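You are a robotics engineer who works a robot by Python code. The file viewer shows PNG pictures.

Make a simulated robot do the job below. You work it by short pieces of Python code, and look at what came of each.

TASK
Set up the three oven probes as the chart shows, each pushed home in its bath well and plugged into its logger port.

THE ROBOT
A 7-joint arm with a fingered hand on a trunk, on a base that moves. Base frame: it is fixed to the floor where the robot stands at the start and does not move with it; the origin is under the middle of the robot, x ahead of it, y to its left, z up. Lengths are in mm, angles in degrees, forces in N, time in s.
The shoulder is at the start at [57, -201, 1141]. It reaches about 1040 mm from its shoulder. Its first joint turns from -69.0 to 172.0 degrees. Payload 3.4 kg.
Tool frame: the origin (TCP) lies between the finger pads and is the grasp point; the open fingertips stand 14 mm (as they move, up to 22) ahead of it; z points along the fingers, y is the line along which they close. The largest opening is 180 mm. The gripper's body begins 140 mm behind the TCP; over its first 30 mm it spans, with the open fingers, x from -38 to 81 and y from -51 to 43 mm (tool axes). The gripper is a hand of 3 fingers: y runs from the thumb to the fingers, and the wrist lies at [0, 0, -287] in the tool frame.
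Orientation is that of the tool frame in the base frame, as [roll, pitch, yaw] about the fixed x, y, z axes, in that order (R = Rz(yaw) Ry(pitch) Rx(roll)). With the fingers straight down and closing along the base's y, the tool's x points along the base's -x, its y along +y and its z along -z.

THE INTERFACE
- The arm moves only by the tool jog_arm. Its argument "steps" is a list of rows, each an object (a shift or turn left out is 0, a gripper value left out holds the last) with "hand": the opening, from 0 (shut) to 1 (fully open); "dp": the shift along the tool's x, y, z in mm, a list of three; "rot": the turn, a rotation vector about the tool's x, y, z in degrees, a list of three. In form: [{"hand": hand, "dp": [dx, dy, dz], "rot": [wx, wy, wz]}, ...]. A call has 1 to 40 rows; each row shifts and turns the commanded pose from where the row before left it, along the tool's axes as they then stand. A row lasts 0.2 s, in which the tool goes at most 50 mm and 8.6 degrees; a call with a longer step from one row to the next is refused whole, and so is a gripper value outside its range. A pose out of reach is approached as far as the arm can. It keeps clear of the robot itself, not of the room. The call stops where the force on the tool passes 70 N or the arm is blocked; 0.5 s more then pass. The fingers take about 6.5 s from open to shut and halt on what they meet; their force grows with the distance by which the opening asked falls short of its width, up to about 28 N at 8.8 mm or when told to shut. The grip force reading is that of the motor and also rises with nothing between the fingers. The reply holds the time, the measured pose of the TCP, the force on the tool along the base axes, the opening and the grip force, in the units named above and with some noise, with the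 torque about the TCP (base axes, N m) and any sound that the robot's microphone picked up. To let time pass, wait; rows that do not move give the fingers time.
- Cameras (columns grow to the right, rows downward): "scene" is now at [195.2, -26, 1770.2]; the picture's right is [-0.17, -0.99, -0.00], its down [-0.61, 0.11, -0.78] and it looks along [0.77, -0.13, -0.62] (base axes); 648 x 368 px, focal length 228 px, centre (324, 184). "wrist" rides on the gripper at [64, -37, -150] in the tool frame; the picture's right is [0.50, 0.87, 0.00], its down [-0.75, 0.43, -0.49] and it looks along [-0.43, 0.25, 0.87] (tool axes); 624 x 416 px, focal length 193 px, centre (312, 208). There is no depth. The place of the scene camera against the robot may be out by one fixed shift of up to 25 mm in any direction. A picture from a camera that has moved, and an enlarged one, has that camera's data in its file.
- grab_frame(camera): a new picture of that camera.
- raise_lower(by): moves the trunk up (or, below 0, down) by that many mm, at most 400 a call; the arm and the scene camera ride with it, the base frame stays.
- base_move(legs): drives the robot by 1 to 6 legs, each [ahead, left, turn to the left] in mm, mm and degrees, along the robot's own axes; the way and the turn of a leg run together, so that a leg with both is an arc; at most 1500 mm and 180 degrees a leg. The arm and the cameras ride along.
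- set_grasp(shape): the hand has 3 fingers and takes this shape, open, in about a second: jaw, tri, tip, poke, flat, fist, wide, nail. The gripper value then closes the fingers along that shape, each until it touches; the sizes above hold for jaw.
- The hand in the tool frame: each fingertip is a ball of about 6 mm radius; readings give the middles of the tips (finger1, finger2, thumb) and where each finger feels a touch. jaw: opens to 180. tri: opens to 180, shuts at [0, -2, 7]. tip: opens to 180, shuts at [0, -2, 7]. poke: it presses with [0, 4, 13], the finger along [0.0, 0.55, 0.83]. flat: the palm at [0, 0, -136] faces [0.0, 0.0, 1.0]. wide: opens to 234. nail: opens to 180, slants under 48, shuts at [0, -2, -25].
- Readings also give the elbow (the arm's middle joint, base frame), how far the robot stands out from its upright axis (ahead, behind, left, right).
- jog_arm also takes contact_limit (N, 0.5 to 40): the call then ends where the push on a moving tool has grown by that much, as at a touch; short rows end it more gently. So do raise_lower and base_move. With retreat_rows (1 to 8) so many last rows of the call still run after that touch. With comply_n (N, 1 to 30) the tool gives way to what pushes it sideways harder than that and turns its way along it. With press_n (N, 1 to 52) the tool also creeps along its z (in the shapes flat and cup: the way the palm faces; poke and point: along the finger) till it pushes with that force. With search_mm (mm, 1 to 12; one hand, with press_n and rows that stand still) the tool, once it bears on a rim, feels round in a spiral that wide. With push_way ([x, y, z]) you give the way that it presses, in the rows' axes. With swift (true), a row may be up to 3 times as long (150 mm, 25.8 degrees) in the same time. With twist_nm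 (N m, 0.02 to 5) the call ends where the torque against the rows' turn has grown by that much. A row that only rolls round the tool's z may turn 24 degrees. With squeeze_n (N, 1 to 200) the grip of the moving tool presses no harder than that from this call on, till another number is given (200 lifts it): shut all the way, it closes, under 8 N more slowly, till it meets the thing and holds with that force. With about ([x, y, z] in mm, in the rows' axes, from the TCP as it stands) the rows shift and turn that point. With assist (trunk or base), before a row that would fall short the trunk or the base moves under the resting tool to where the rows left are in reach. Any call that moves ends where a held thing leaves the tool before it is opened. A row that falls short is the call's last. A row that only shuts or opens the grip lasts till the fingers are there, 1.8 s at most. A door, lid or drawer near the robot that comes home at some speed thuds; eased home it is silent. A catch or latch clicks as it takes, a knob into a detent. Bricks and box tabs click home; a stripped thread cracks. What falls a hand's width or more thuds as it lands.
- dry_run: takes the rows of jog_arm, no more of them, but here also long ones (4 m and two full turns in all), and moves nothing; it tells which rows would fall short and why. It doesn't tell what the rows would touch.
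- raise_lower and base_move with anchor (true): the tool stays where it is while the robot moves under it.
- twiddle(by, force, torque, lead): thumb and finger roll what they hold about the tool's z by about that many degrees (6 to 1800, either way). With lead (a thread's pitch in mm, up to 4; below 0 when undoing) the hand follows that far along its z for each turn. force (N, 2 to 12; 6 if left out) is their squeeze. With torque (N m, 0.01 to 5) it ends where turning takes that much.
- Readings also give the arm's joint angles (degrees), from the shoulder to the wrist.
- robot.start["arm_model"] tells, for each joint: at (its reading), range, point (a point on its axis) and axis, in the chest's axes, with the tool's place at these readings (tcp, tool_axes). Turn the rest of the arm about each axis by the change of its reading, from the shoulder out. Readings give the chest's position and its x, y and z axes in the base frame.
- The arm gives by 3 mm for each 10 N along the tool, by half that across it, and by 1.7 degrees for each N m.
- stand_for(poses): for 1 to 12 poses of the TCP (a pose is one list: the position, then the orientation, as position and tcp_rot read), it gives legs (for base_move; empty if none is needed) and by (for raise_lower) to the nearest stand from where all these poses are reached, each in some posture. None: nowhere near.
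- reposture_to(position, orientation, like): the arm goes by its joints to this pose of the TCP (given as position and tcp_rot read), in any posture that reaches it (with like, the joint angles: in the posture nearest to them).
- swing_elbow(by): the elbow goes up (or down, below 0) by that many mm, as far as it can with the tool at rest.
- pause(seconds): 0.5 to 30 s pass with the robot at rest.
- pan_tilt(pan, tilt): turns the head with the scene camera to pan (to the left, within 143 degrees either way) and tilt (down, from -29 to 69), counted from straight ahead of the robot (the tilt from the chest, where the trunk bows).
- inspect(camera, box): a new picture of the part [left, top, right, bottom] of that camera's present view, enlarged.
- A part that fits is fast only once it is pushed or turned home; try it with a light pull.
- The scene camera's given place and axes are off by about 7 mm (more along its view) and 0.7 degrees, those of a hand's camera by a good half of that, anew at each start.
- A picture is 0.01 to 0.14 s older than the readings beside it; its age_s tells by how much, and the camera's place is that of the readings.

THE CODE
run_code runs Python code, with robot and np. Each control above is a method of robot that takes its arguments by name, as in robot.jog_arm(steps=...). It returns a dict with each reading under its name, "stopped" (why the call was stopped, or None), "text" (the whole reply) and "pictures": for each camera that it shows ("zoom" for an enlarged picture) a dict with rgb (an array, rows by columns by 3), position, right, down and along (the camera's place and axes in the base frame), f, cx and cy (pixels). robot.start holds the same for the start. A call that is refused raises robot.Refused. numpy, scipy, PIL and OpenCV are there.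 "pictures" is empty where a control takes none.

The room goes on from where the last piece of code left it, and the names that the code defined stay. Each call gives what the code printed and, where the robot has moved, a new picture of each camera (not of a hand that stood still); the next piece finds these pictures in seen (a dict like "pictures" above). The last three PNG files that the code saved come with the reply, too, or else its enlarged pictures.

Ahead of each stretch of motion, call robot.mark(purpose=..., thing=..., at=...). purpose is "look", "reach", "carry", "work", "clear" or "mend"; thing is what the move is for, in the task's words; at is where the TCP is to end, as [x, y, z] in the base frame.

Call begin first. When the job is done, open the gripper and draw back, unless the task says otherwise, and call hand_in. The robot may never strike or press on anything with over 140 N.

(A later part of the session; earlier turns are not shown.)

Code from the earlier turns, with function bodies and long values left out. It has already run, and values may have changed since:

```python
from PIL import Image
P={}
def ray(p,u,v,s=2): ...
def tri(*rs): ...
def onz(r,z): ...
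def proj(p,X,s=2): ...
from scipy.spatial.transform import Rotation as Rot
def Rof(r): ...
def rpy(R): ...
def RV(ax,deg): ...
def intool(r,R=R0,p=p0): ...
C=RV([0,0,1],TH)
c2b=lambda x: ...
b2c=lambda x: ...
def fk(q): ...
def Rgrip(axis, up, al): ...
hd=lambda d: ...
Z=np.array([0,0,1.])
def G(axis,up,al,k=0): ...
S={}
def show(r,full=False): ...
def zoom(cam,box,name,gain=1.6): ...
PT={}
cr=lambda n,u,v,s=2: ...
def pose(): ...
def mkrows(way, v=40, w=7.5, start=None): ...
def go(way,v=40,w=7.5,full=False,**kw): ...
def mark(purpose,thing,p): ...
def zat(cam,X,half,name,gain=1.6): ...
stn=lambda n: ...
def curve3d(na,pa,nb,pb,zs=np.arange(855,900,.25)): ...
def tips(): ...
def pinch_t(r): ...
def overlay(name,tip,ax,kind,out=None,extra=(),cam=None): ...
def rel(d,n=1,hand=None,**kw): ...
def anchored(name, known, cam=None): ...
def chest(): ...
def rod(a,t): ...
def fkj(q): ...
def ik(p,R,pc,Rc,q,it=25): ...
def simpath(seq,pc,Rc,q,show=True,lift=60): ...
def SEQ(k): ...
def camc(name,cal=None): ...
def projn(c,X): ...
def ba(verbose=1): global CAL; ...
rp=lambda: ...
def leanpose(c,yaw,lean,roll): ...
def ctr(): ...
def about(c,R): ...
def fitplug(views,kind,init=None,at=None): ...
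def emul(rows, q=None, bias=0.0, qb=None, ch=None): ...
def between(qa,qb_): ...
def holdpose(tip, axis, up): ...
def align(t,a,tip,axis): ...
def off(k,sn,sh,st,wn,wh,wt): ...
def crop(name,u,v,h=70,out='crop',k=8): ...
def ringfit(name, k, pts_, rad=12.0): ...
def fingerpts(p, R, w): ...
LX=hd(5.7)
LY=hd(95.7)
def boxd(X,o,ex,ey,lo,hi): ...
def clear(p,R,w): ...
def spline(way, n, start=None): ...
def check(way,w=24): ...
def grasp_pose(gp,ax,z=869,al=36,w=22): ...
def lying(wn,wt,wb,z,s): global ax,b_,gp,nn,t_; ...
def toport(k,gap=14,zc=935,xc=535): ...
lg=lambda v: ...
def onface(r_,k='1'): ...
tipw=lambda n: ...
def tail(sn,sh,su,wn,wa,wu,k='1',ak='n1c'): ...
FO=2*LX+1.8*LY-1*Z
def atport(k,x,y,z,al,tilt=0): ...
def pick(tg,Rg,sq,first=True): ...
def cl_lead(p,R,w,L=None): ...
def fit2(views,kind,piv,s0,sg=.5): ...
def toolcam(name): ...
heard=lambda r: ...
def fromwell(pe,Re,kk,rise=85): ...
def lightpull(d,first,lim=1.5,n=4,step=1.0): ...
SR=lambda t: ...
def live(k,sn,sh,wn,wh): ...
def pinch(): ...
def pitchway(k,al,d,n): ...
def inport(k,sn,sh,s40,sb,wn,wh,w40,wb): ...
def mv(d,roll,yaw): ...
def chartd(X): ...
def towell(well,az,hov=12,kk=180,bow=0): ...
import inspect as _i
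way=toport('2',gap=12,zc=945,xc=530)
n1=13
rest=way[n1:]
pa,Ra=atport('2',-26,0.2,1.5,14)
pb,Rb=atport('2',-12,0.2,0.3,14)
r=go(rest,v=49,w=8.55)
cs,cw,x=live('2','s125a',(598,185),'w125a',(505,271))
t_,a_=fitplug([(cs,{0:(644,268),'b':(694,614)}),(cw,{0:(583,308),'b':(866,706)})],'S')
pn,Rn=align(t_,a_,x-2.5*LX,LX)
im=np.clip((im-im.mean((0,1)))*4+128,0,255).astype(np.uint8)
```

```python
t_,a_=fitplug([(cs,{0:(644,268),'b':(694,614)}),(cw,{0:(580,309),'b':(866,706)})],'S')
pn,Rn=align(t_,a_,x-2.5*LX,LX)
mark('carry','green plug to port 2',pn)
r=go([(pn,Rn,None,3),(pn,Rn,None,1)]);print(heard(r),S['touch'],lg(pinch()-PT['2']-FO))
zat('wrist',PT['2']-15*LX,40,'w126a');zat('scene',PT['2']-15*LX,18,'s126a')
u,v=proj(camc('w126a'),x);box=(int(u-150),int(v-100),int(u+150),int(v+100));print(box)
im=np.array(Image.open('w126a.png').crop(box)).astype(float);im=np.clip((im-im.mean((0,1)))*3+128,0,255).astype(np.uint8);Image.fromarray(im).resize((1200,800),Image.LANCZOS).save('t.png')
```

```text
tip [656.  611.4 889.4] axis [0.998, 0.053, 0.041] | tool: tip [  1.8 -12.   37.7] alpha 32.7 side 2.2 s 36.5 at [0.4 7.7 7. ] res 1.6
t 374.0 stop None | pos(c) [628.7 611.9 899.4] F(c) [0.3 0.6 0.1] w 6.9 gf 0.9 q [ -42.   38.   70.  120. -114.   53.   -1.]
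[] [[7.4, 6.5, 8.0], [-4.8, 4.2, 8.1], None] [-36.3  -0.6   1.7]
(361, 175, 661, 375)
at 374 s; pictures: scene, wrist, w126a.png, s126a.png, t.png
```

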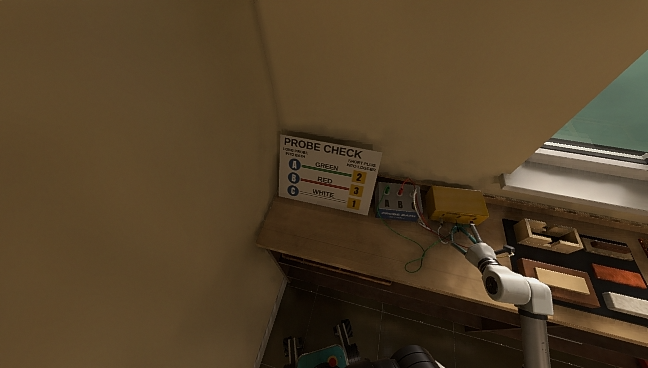

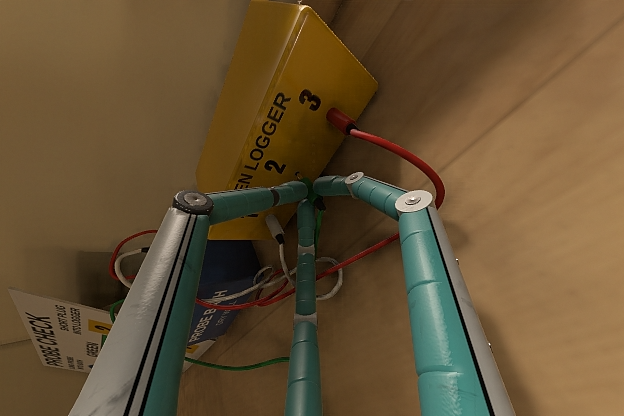

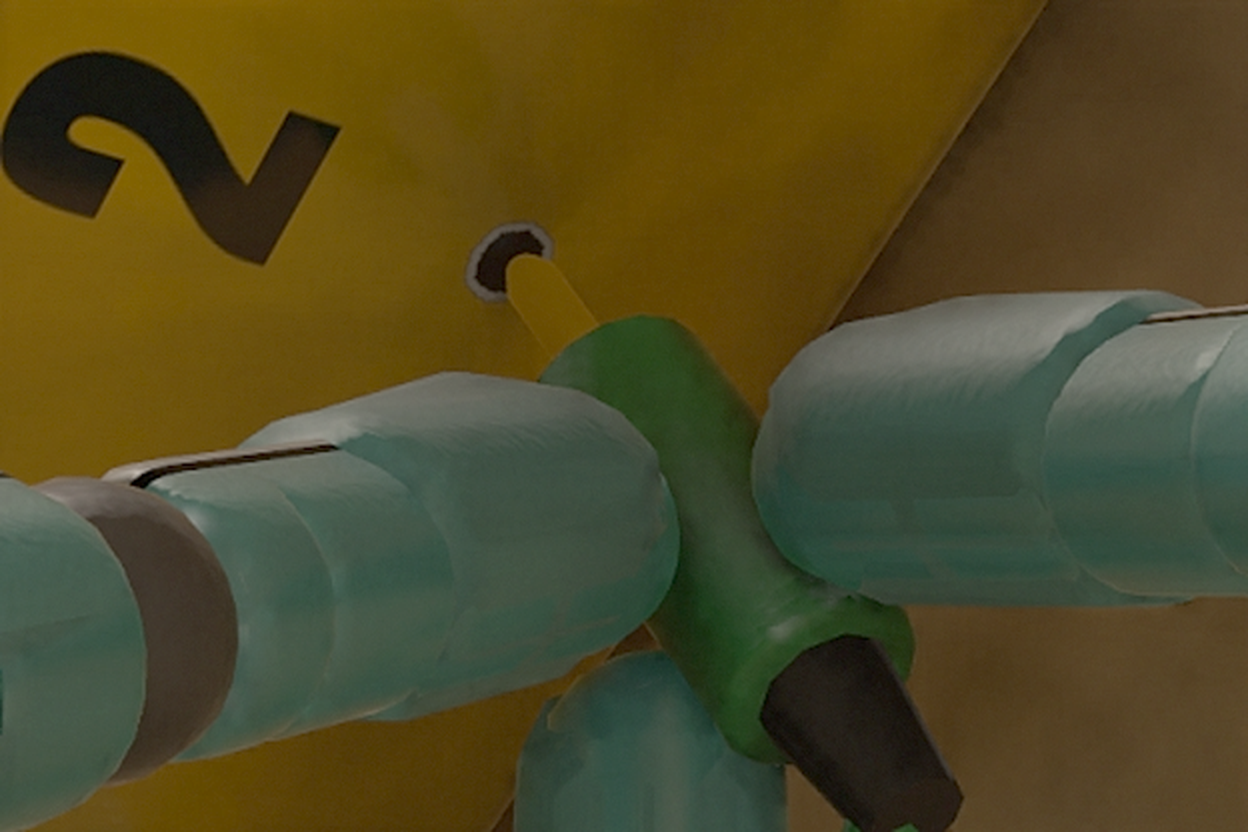

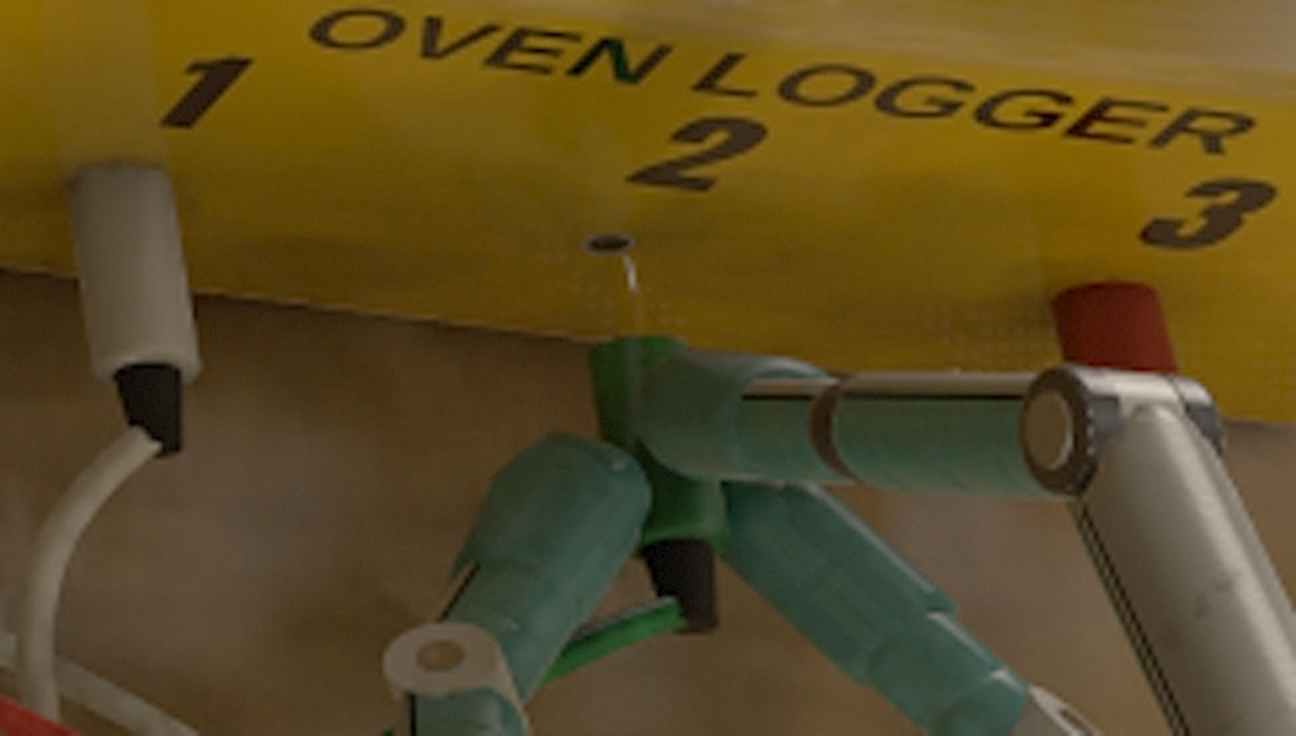

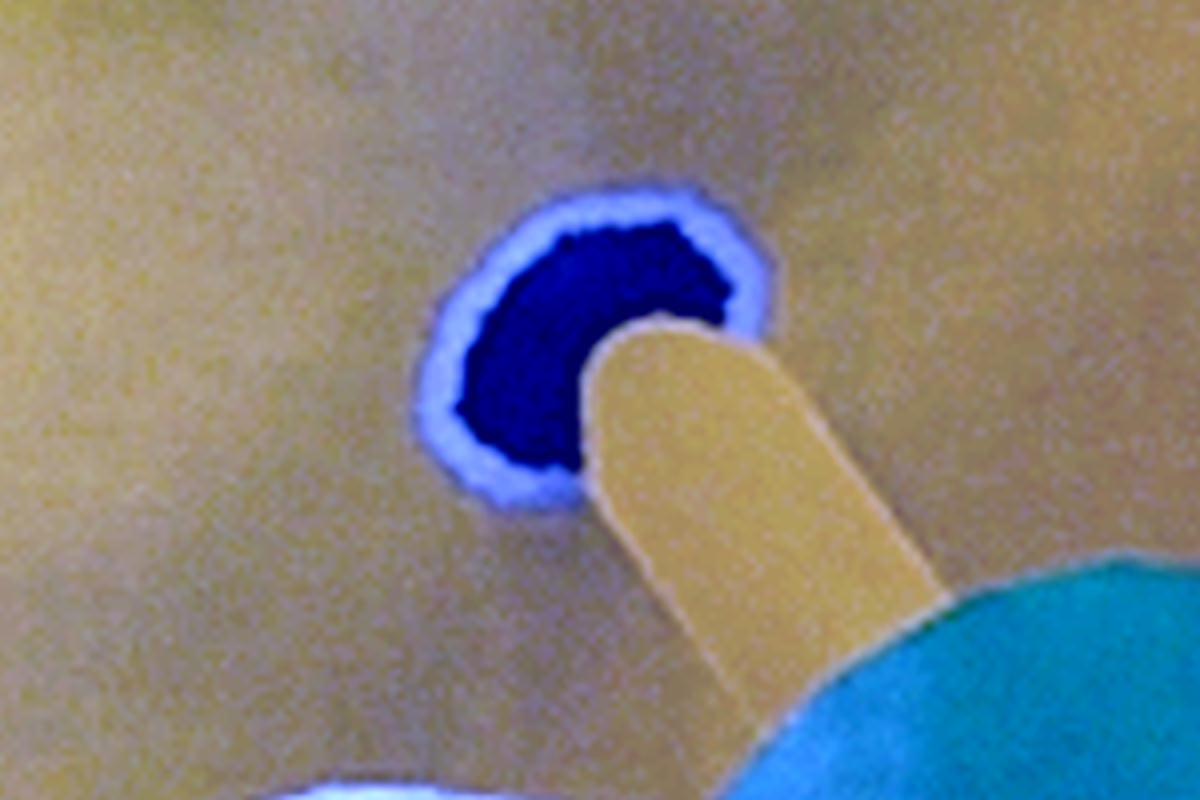

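```python
o=lg(off('2','s126a',(608,244),(617,255),'w126a',(510,262),(524,271)));print(o)
cs,cw,x=live('2','s126a',(608,244),'w126a',(510,262))
t_,a_=fitplug([(cs,{0:(617,255),'b':(695,625)}),(cw,{0:(524,271),'b':(912,812)})],'S');print(lg(t_-x),np.round(lg(a_),3).tolist())
im=np.array(Image.open('s126a.png').crop((530,210,740,350))).astype(float);im=np.clip((im-im.mean((0,1)))*4+128,0,255).astype(np.uint8);Image.fromarray(im).resize((1260,840),Image.LANCZOS).save('t.png')
```

```text
offset [-1.6 -0.8  0.3] [0.1, 0.1]
[-1.7 -0.6  0.3]
port live [ 2.8  1.1 -1.4] [0.2, 0.2]
tip [667.1 615.1 889.5] axis [0.995, 0.104, -0.005] | tool: tip [  2.2 -12.2  37.8] alpha 32.1 side 2.1 s 36.4 at [0.8 7.1 7. ] res 0.6
[-2.  -0.6  0.4] [1.0, 0.005, -0.005]
at 374 s; pictures: t.png
```

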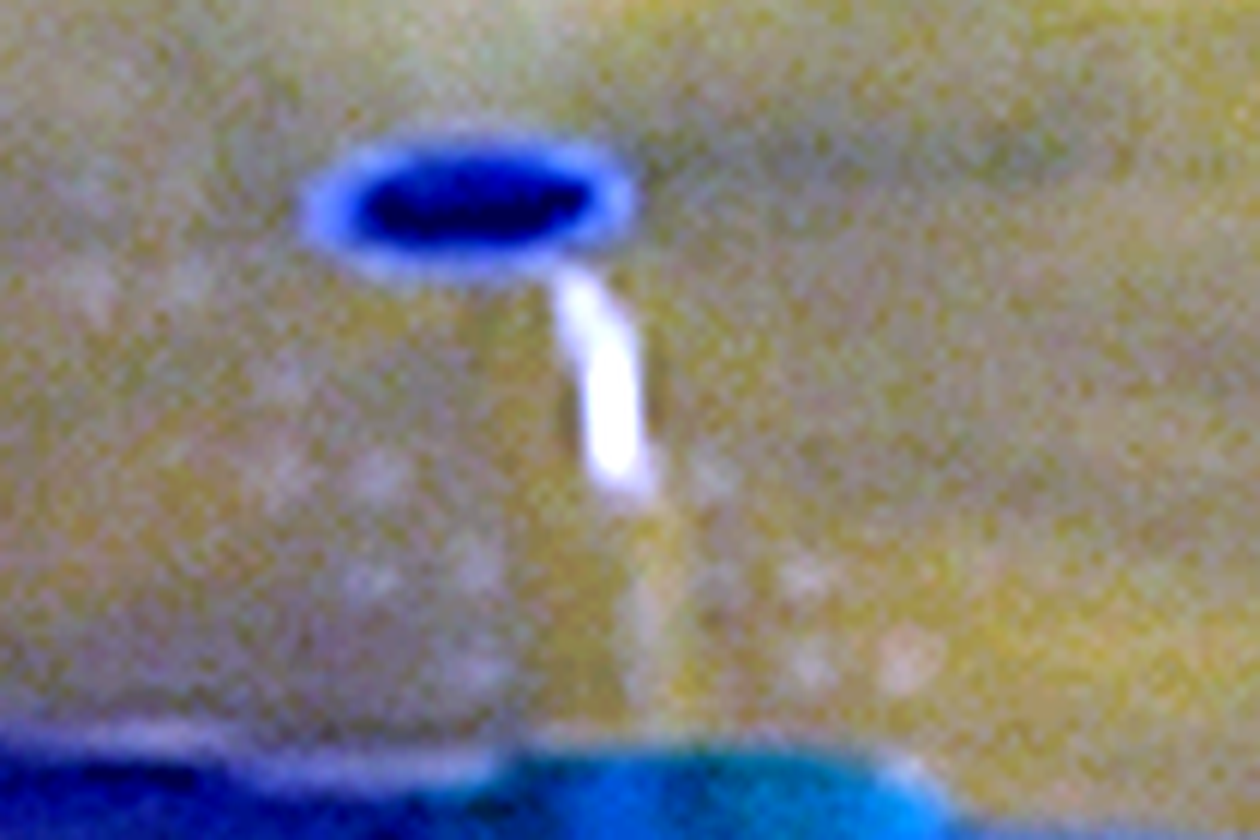

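```python
p,R=pose();mark('work','green plug into port 2',p+16*LX)
rows=[{'dp':(R.T@(0.6*LY-0.3*Z+0.5*LX)).tolist()}]+[{'dp':(R.T@(6.3/4*LX)).tolist()}]*4+[{},{}]
r=show(robot.jog_arm(steps=rows),False);print(heard(r),b2c(r['mean force']),S['touch'],lg(pinch()-PT['2']-FO))
zat('wrist',PT['2']-15*LX,40,'w127a');zat('scene',PT['2']-15*LX,18,'s127a')
```

```text
t 375.7 stop None | pos(c) [634.1 611.5 898. ] F(c) [-1.7  0.4  0. ] w 7.0 gf 1.6 q [ -41.   38.   69.  120. -115.   53.   -1.]
[] [-1.3 -0.4 -0.2] [[6.4, 7.3, 7.9], [-5.0, 4.4, 8.5], None] [-31.   -1.6   0.3]
at 376 s; pictures: scene, wrist, w127a.png, s127a.png
```

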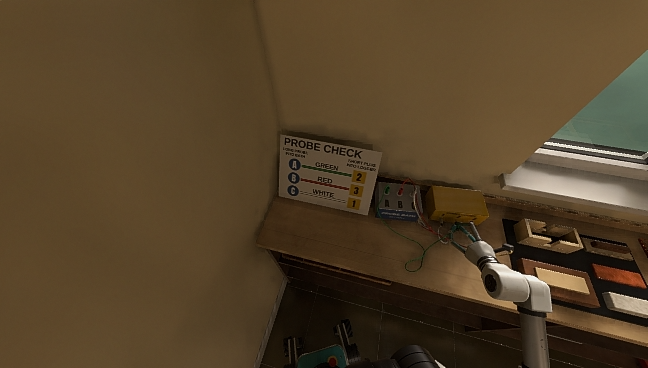

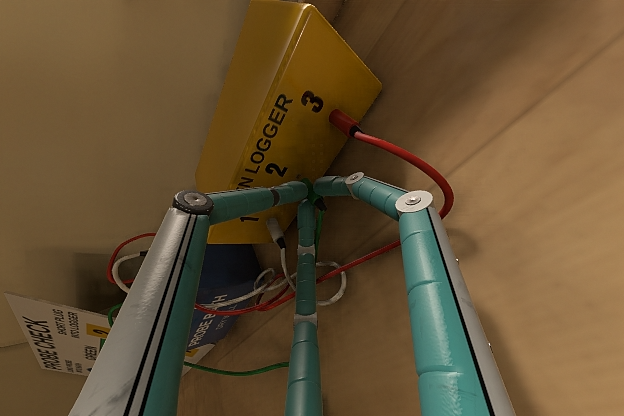

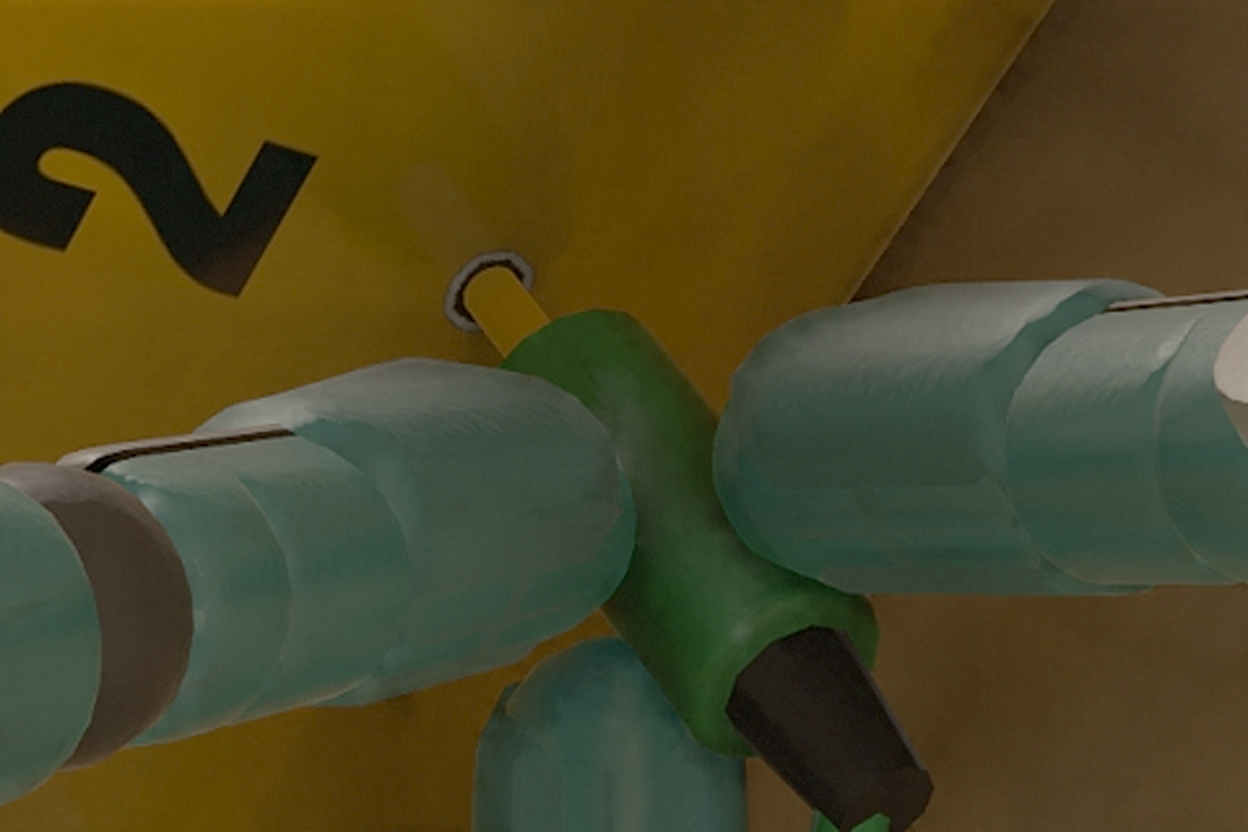

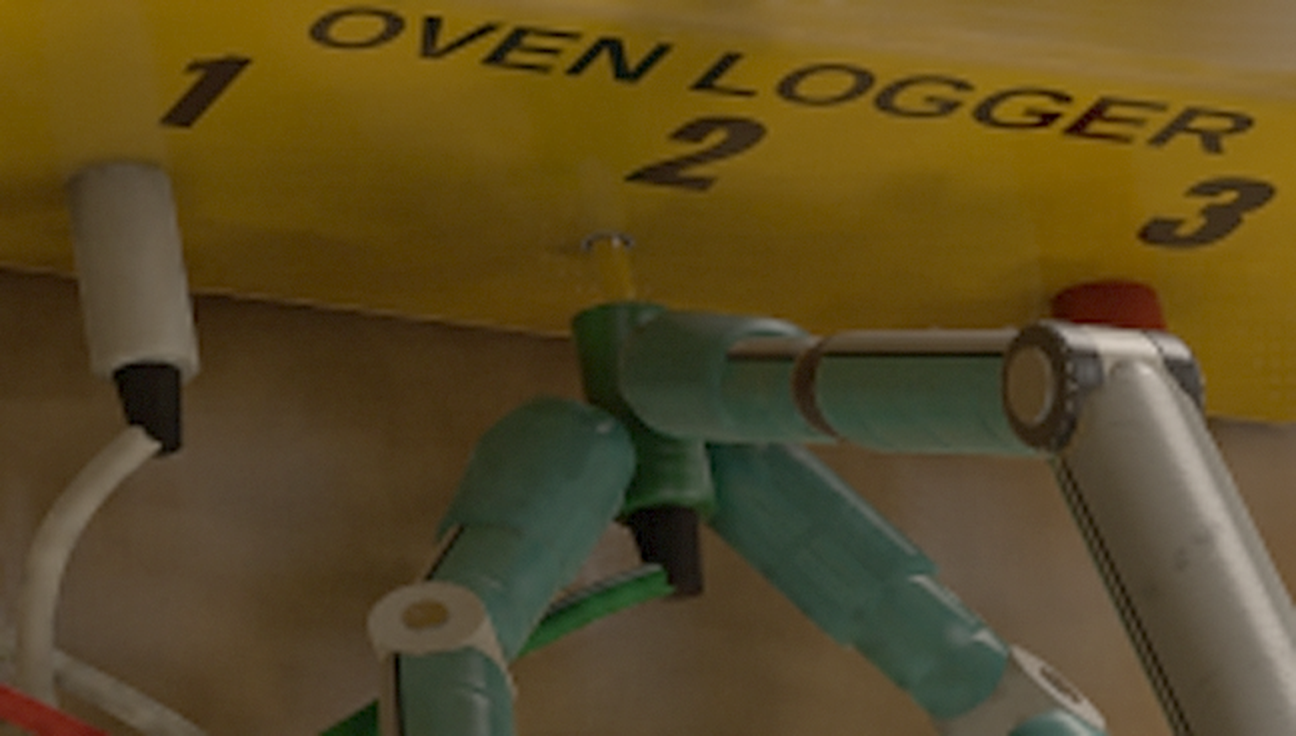

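```python
zoom('scene',[420,215,500,260],'s128a');zoom('wrist',[230,110,470,330],'w128a')
for nm,pts in {'red':[(960,365),(1000,386),(1035,402),(1080,422),(1130,441),(1170,445),(1205,435),(1217,400),(1205,360)],'white':[(985,345),(985,385),(1010,412),(1030,418),(1036,402),(1015,380),(975,358)]}.items():
    print(nm,[onz(cr('s116a',*uv),865)[:2].round() for uv in pts])
for al,dz in((14,-6),(14,-12),(17,-12)):
    pa,Ra=atport('2',-29.5,0,dz,al);print(al,dz,fingerpts(pa,Ra,10)[:2, [0,7,15,23]].round().tolist())
```

```text
red [array([598., 691.]), array([589., 664.]), array([582., 641.]), array([575., 612.]), array([569., 580.]), array([572., 554.]), array([585., 531.]), array([614., 520.]), array([643., 524.])]
white [array([618., 673.]), array([587., 674.]), array([571., 658.]), array([570., 645.]), array([583., 641.]), array([596., 654.]), array([606., 680.])]
14 -6 [[[638.0, 604.0, 878.0], [611.0, 583.0, 875.0], [563.0, 558.0, 875.0], [496.0, 572.0, 904.0]], [[636.0, 623.0, 878.0], [605.0, 638.0, 875.0], [554.0, 653.0, 875.0], [490.0, 627.0, 904.0]]]
14 -12 [[[638.0, 604.0, 872.0], [611.0, 583.0, 869.0], [563.0, 558.0, 869.0], [496.0, 572.0, 898.0]], [[636.0, 623.0, 872.0], [605.0, 638.0, 869.0], [554.0, 653.0, 869.0], [490.0, 627.0, 898.0]]]
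17 -12 [[[638.0, 604.0, 872.0], [610.0, 583.0, 870.0], [563.0, 558.0, 873.0], [497.0, 572.0, 905.0]], [[636.0, 623.0, 872.0], [605.0, 638.0, 870.0], [554.0, 653.0, 873.0], [491.0, 627.0, 905.0]]]
at 376 s; pictures: s128a.png, w128a.png
```

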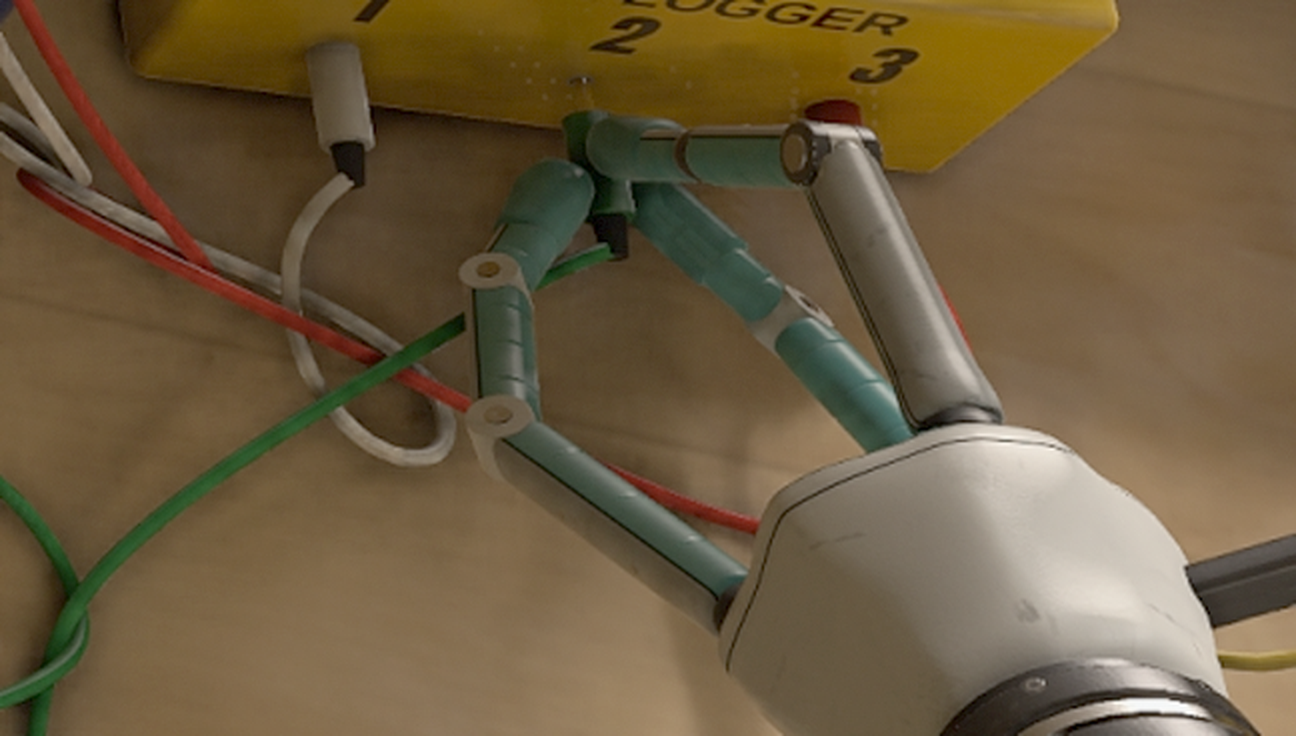

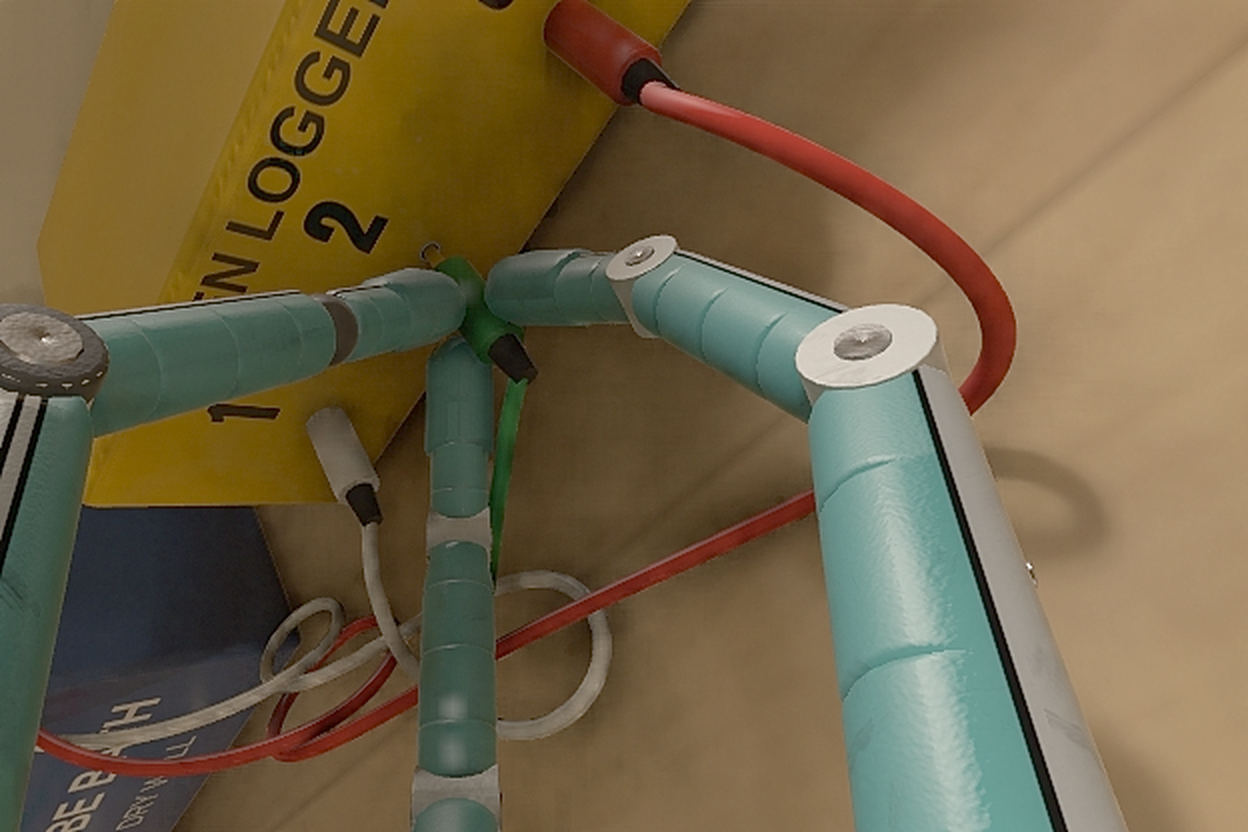

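```python
p,R=pose();c=camc('w128a');o=R.T@(c['position']-p);n=hd(-60)
K=[]
for uv,hw in (((640,256),7),((862,341),7.5)):
    d_=R.T@ray(c,*uv)[1];t=(hw-o@n)/(d_@n);X=o+t*d_-hw*n;K.append(X);dep=(p+R@(X+hw*n)-c['position'])@c['along'];print(X,np.hypot(*X[:2]),'depth',dep,'mm/px',dep/c['f']/2)
for X,px in zip(K,(64,84)):
    X2=p+R@(X*[-1,1,1]);print(proj(c,X2),px*((X2-c['position'])@c['along'])/c['f']/2)
for al,dz in((14,0),(14,-6),(14,-12),(17,-12),(20,-12)):
    pa,Ra=atport('2',-29.5,0,dz,al);print(al,dz,[(pa+Ra@(X*[s,1,1])).round() for s in(1,-1) for X in [np.array([10.5,4.6,7.7])]+K])
cs=anchored('s128a',{'L':(582,81)});cw=anchored('w128a',{'L':(431,251)})
print(tri(ray(cs,443,395),ray(cw,592,604)))
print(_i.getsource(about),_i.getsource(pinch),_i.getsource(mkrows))
```

```text
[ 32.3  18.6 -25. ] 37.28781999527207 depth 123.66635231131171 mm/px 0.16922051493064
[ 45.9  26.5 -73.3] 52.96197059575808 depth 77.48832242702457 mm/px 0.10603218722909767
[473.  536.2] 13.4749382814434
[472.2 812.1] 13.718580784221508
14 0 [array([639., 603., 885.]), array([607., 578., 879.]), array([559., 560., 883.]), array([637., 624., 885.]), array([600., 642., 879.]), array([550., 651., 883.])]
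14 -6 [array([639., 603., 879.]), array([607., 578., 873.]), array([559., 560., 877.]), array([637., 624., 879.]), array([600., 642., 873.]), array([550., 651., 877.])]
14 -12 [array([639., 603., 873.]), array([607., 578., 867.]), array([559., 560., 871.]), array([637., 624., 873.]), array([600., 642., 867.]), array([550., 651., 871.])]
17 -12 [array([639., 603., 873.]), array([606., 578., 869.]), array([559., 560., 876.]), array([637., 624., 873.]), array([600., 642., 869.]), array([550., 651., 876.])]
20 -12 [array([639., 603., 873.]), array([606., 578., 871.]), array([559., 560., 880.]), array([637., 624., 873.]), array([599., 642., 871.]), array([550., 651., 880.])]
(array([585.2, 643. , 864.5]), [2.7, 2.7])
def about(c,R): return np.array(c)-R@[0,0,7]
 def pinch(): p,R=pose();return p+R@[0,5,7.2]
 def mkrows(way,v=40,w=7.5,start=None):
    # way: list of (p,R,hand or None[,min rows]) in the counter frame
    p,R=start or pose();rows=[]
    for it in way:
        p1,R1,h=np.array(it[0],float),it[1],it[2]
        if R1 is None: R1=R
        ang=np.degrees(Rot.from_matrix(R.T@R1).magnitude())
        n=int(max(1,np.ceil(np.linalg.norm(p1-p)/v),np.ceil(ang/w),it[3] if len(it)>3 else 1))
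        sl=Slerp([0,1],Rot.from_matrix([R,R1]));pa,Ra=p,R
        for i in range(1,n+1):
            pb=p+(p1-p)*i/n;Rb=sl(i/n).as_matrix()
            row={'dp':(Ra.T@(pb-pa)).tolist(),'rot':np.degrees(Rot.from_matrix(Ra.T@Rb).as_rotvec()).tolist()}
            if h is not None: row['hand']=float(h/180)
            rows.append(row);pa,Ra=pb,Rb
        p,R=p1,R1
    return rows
at 376 s; pictures: none, as the robot has not moved
```

```python
way=pitchway('2',16,(1.5,0.5,-6),9);way+= [way[-1]]*2
check(way,10)
r=go(way);print(heard(r),b2c(r['mean force']),S['fingertips'],S['touch'],lg(pinch()-PT['2']-FO),b2c(S['elbow']))
zat('wrist',PT['2']-20*LX,45,'w129a');zat('scene',PT['2']-20*LX,18,'s129a')
```

```text
Traceback (most recent call last):
  File "code194", line 2, in <module>
    check(way,10)
    ~~~~~^^^^^^^^
  File "code61", line 12, in check
    d=robot.dry_run(steps=rows)['text'];e=emul(rows)
                                          ~~~~^^^^^^
  File "code48", line 6, in emul
    pc,Rc=ch or chest();q=np.array(S['joint angles'] if q is None else q,float);p,R,_,_=fkj(q);low=1e9;em=0
                                                                                        ~~~^^^
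  File "code30", line 8, in fkj
    Jp.append(R@pts[i]+t);Ja.append(R@axs[i]);Ri=rod(axs[i],np.radians(q[i]-q0[i]));t=R@(pts[i]-Ri@pts[i])+t;R=R@Ri
              ~^~~~~~~
ValueError: matmul: Input operand 1 has a mismatch in its core dimension 0, with gufunc signature (n?,k),(k,m?)->(n?,m?) (size 2 is different from 3)
at 376 s; pictures: scene, wrist
```

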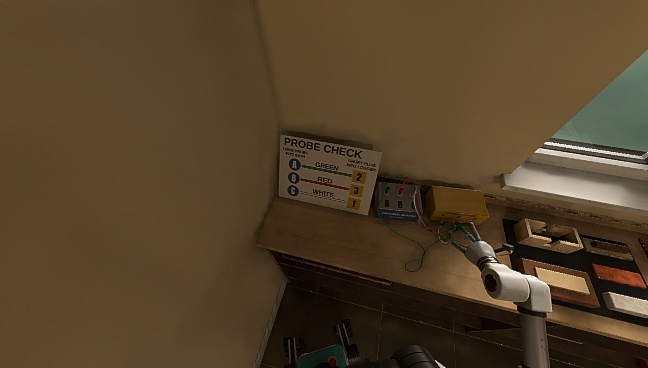

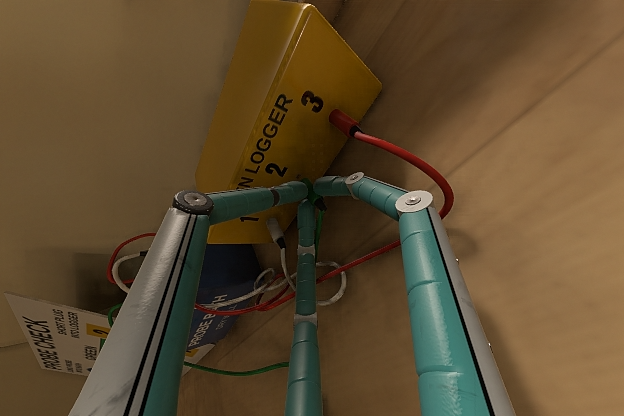

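```python
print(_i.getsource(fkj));am=robot.start['arm_model'];print(type(am),am.keys() if isinstance(am,dict) else am)
J_=am['joints'] if 'joints' in am else None
pts=np.array([j['point'] for j in J_],float) if J_ else np.array(am['point'],float)
pc,Rc=chest();print(pc+Rc@fkj(np.array(S['joint angles']))[0],pose()[0])
# other globals that the helpers use
used=set()
for f in (rel,go,mark,check,clear,emul,fkj,chest,camc,proj,ray,tri,onz,cr,fitplug,fit2,live,off,atport,pitchway,lightpull,zat,zoom,show,pose,tips,ctr,rp,b2c,c2b,heard,Rgrip,boxd,inport):
    used|={n_ for n_ in f.__code__.co_names if n_ in globals() and not callable(globals()[n_])}
print(used);check(way,10)
```

```text
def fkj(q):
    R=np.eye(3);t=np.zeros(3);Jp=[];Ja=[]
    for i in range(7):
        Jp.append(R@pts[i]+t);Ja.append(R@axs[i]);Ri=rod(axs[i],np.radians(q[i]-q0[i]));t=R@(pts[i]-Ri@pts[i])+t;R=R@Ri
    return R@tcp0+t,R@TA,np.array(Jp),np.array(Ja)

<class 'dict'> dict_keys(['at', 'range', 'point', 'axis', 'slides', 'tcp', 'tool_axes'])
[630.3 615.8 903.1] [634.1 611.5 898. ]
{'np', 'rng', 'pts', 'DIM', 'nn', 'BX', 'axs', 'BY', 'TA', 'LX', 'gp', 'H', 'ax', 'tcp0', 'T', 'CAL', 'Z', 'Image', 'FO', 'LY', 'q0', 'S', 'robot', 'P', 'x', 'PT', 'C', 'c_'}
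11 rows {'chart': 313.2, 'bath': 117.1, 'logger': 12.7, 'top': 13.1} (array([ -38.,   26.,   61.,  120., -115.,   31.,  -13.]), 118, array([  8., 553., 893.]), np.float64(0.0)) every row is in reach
at 376 s; pictures: scene, wrist
```

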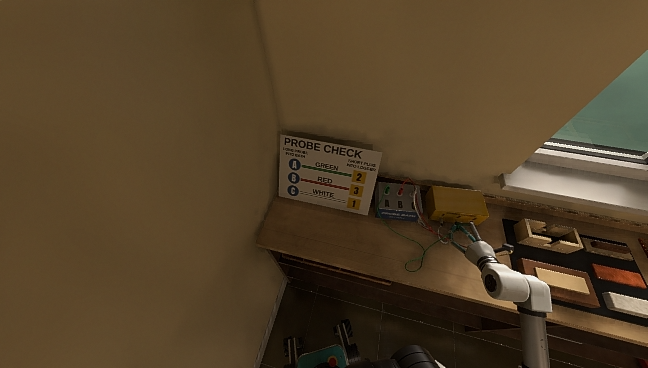

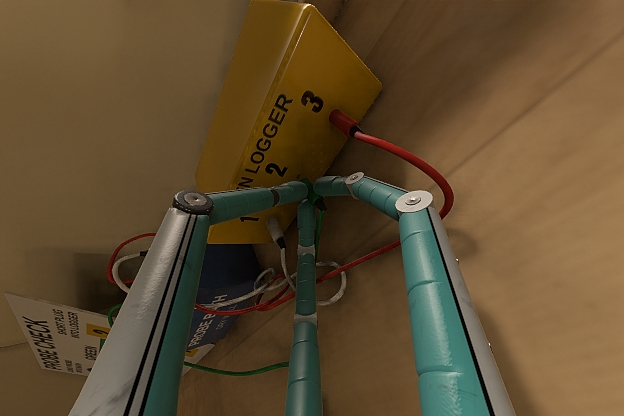

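```python
r=go(way);print(heard(r),b2c(r['mean force']),S['fingertips'],S['touch'],lg(pinch()-PT['2']-FO),b2c(S['elbow']))
zat('wrist',PT['2']-20*LX,45,'w129a');zat('scene',PT['2']-20*LX,18,'s129a');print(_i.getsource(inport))
```

```text
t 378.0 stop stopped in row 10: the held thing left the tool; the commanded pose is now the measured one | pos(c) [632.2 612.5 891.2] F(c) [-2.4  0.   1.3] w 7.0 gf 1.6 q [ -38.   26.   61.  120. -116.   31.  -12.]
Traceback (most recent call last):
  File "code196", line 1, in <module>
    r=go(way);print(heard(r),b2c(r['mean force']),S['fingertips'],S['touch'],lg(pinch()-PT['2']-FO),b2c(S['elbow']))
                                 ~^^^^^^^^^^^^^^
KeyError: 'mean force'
at 378 s; pictures: scene, wrist
```

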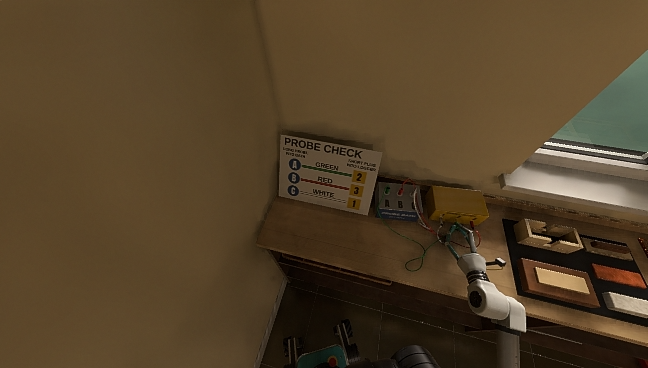

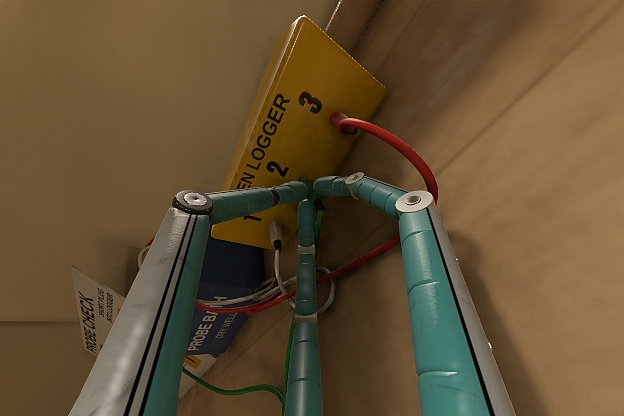

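```python
print(heard(r),S['fingertips'],S['touch'],lg(pinch()-PT['2']-FO),b2c(S['elbow']))
zat('wrist',PT['2']-20*LX,45,'w129a'); zat('scene',PT['2']-20*LX,18,'s129a')
```

```text
[] [[11.1, 5.4, 8.3], [-9.9, 3.9, 7.1], [-0.1, -7.1, 7.2]] [[5.4, 6.4, 7.8], [-4.7, 4.6, 7.8], None] [-30.6  -0.5  -5.2] [ 10.  551.3 894.1]
at 381 s; pictures: w129a.png, s129a.png
```

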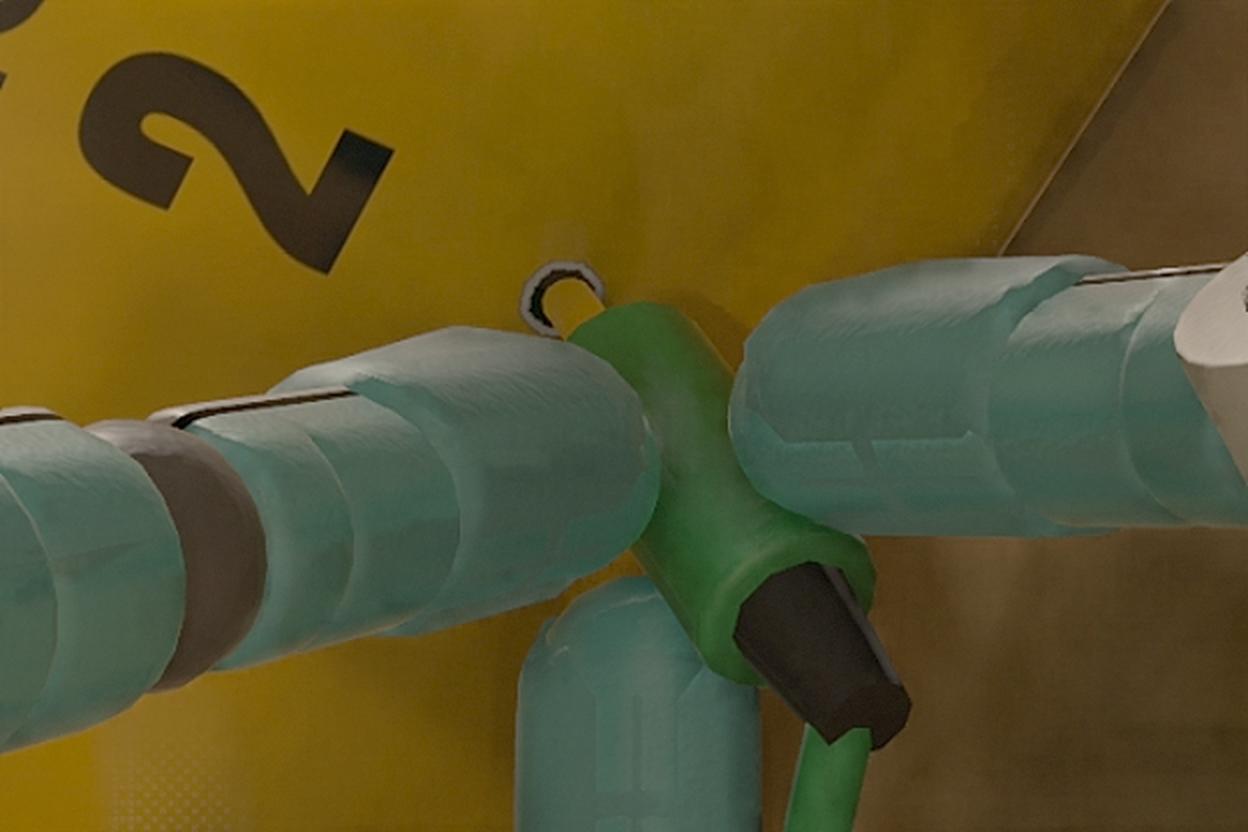

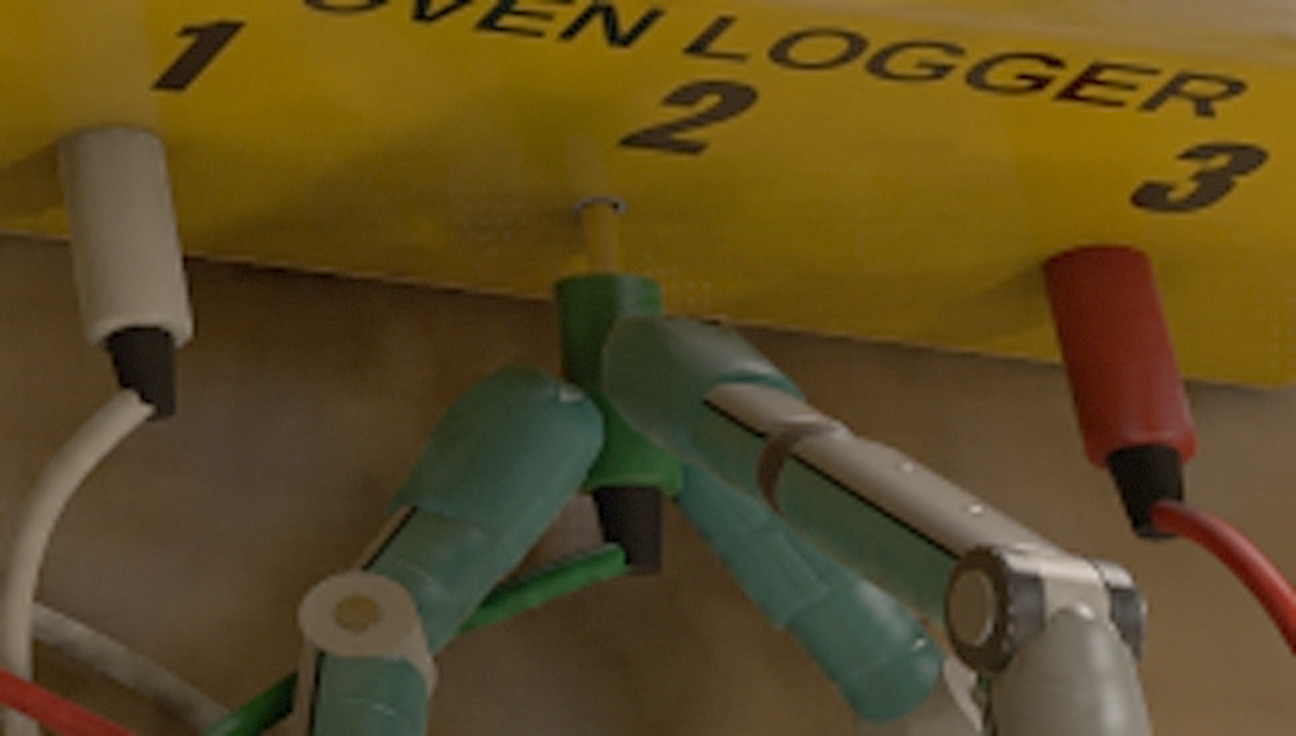

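```python
import linecache
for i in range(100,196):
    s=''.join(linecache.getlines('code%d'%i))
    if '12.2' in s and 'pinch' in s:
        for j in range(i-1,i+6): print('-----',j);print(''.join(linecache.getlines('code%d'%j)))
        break
t_,a_,x=inport('2','s129a',(599,208),(629,480),(642,567),'w129a',(563,300),(790,612),(866,716))
```

```text
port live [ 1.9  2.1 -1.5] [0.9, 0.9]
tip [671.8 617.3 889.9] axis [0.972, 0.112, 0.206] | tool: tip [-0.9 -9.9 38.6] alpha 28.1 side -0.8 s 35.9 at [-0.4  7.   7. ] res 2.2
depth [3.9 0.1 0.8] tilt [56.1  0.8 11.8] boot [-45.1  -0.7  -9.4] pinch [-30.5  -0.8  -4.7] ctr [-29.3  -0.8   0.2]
at 381 s; pictures: none, as the robot has not moved
```

```python
print('red was');inport('3','s92a',(598,243),(650,526),(662,598),'w92a',(555,293),(768,575),(842,680))
for nm in('w92a','w93a','w94a'): print(nm,lg(C.T@P[nm]['tcp']+C.T@P[nm]['R']@[0,5,7.2]-PT['L']))
p,R=pose();mark('work','green plug into port 2',p+14*LX)
r=go([(p-1.5*Z+0.3*LX+0.2*LY,R,None,1),(p-6*Z+0.6*LX+0.7*LY,R,12.2,4),(p-6*Z+0.6*LX+0.7*LY,R,12.2,1)])
print(S['fingertips'],S['touch'],heard(r),lg(ctr()-PT['2']-FO),lg(pinch()-x))
zat('wrist',PT['2']-20*LX,45,'w130a');zat('scene',PT['2']-15*LX,16,'s130a')
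```

```text
red was
port live [ 1.7  2.3 -0.5] [0.4, 0.4]
tip [677.8 558.1 890.8] axis [0.97, 0.151, 0.19] | tool: tip [ 58.7 -10.6  38.5] alpha 27.2 side -3.1 s 35.5 at [60.6  5.6  7. ] res 1.9
depth [4.2 0.2 0.7] tilt [56.2  3.1 10.9] boot [-44.8  -2.5  -8.8] pinch [-30.2  58.9  -5.7] ctr [-29.   58.9  -0.8]
w92a [-28.7  -4.2  -5.1]
w93a [-27.3  -0.7 -10.2]
w94a [-27.7   0.4  -4.2]
t 383.2 stop None | pos(c) [634.3 613.9 887.5] F(c) [ 0.2  0.9 -0.1] w 12.0 gf 0.1 q [ -38.   26.   60.  119. -116.   30.  -13.]
[[11.0, 6.7, 7.2], [-11.8, 5.6, 7.3], [-0.3, -12.1, 8.4]] [[5.2, 6.9, 7.2], [-6.9, 6.0, 8.1], None] [] [-27.1   0.7  -4. ] [-28.3   0.4  -8.4]
at 383 s; pictures: scene, wrist, w130a.png, s130a.png
```

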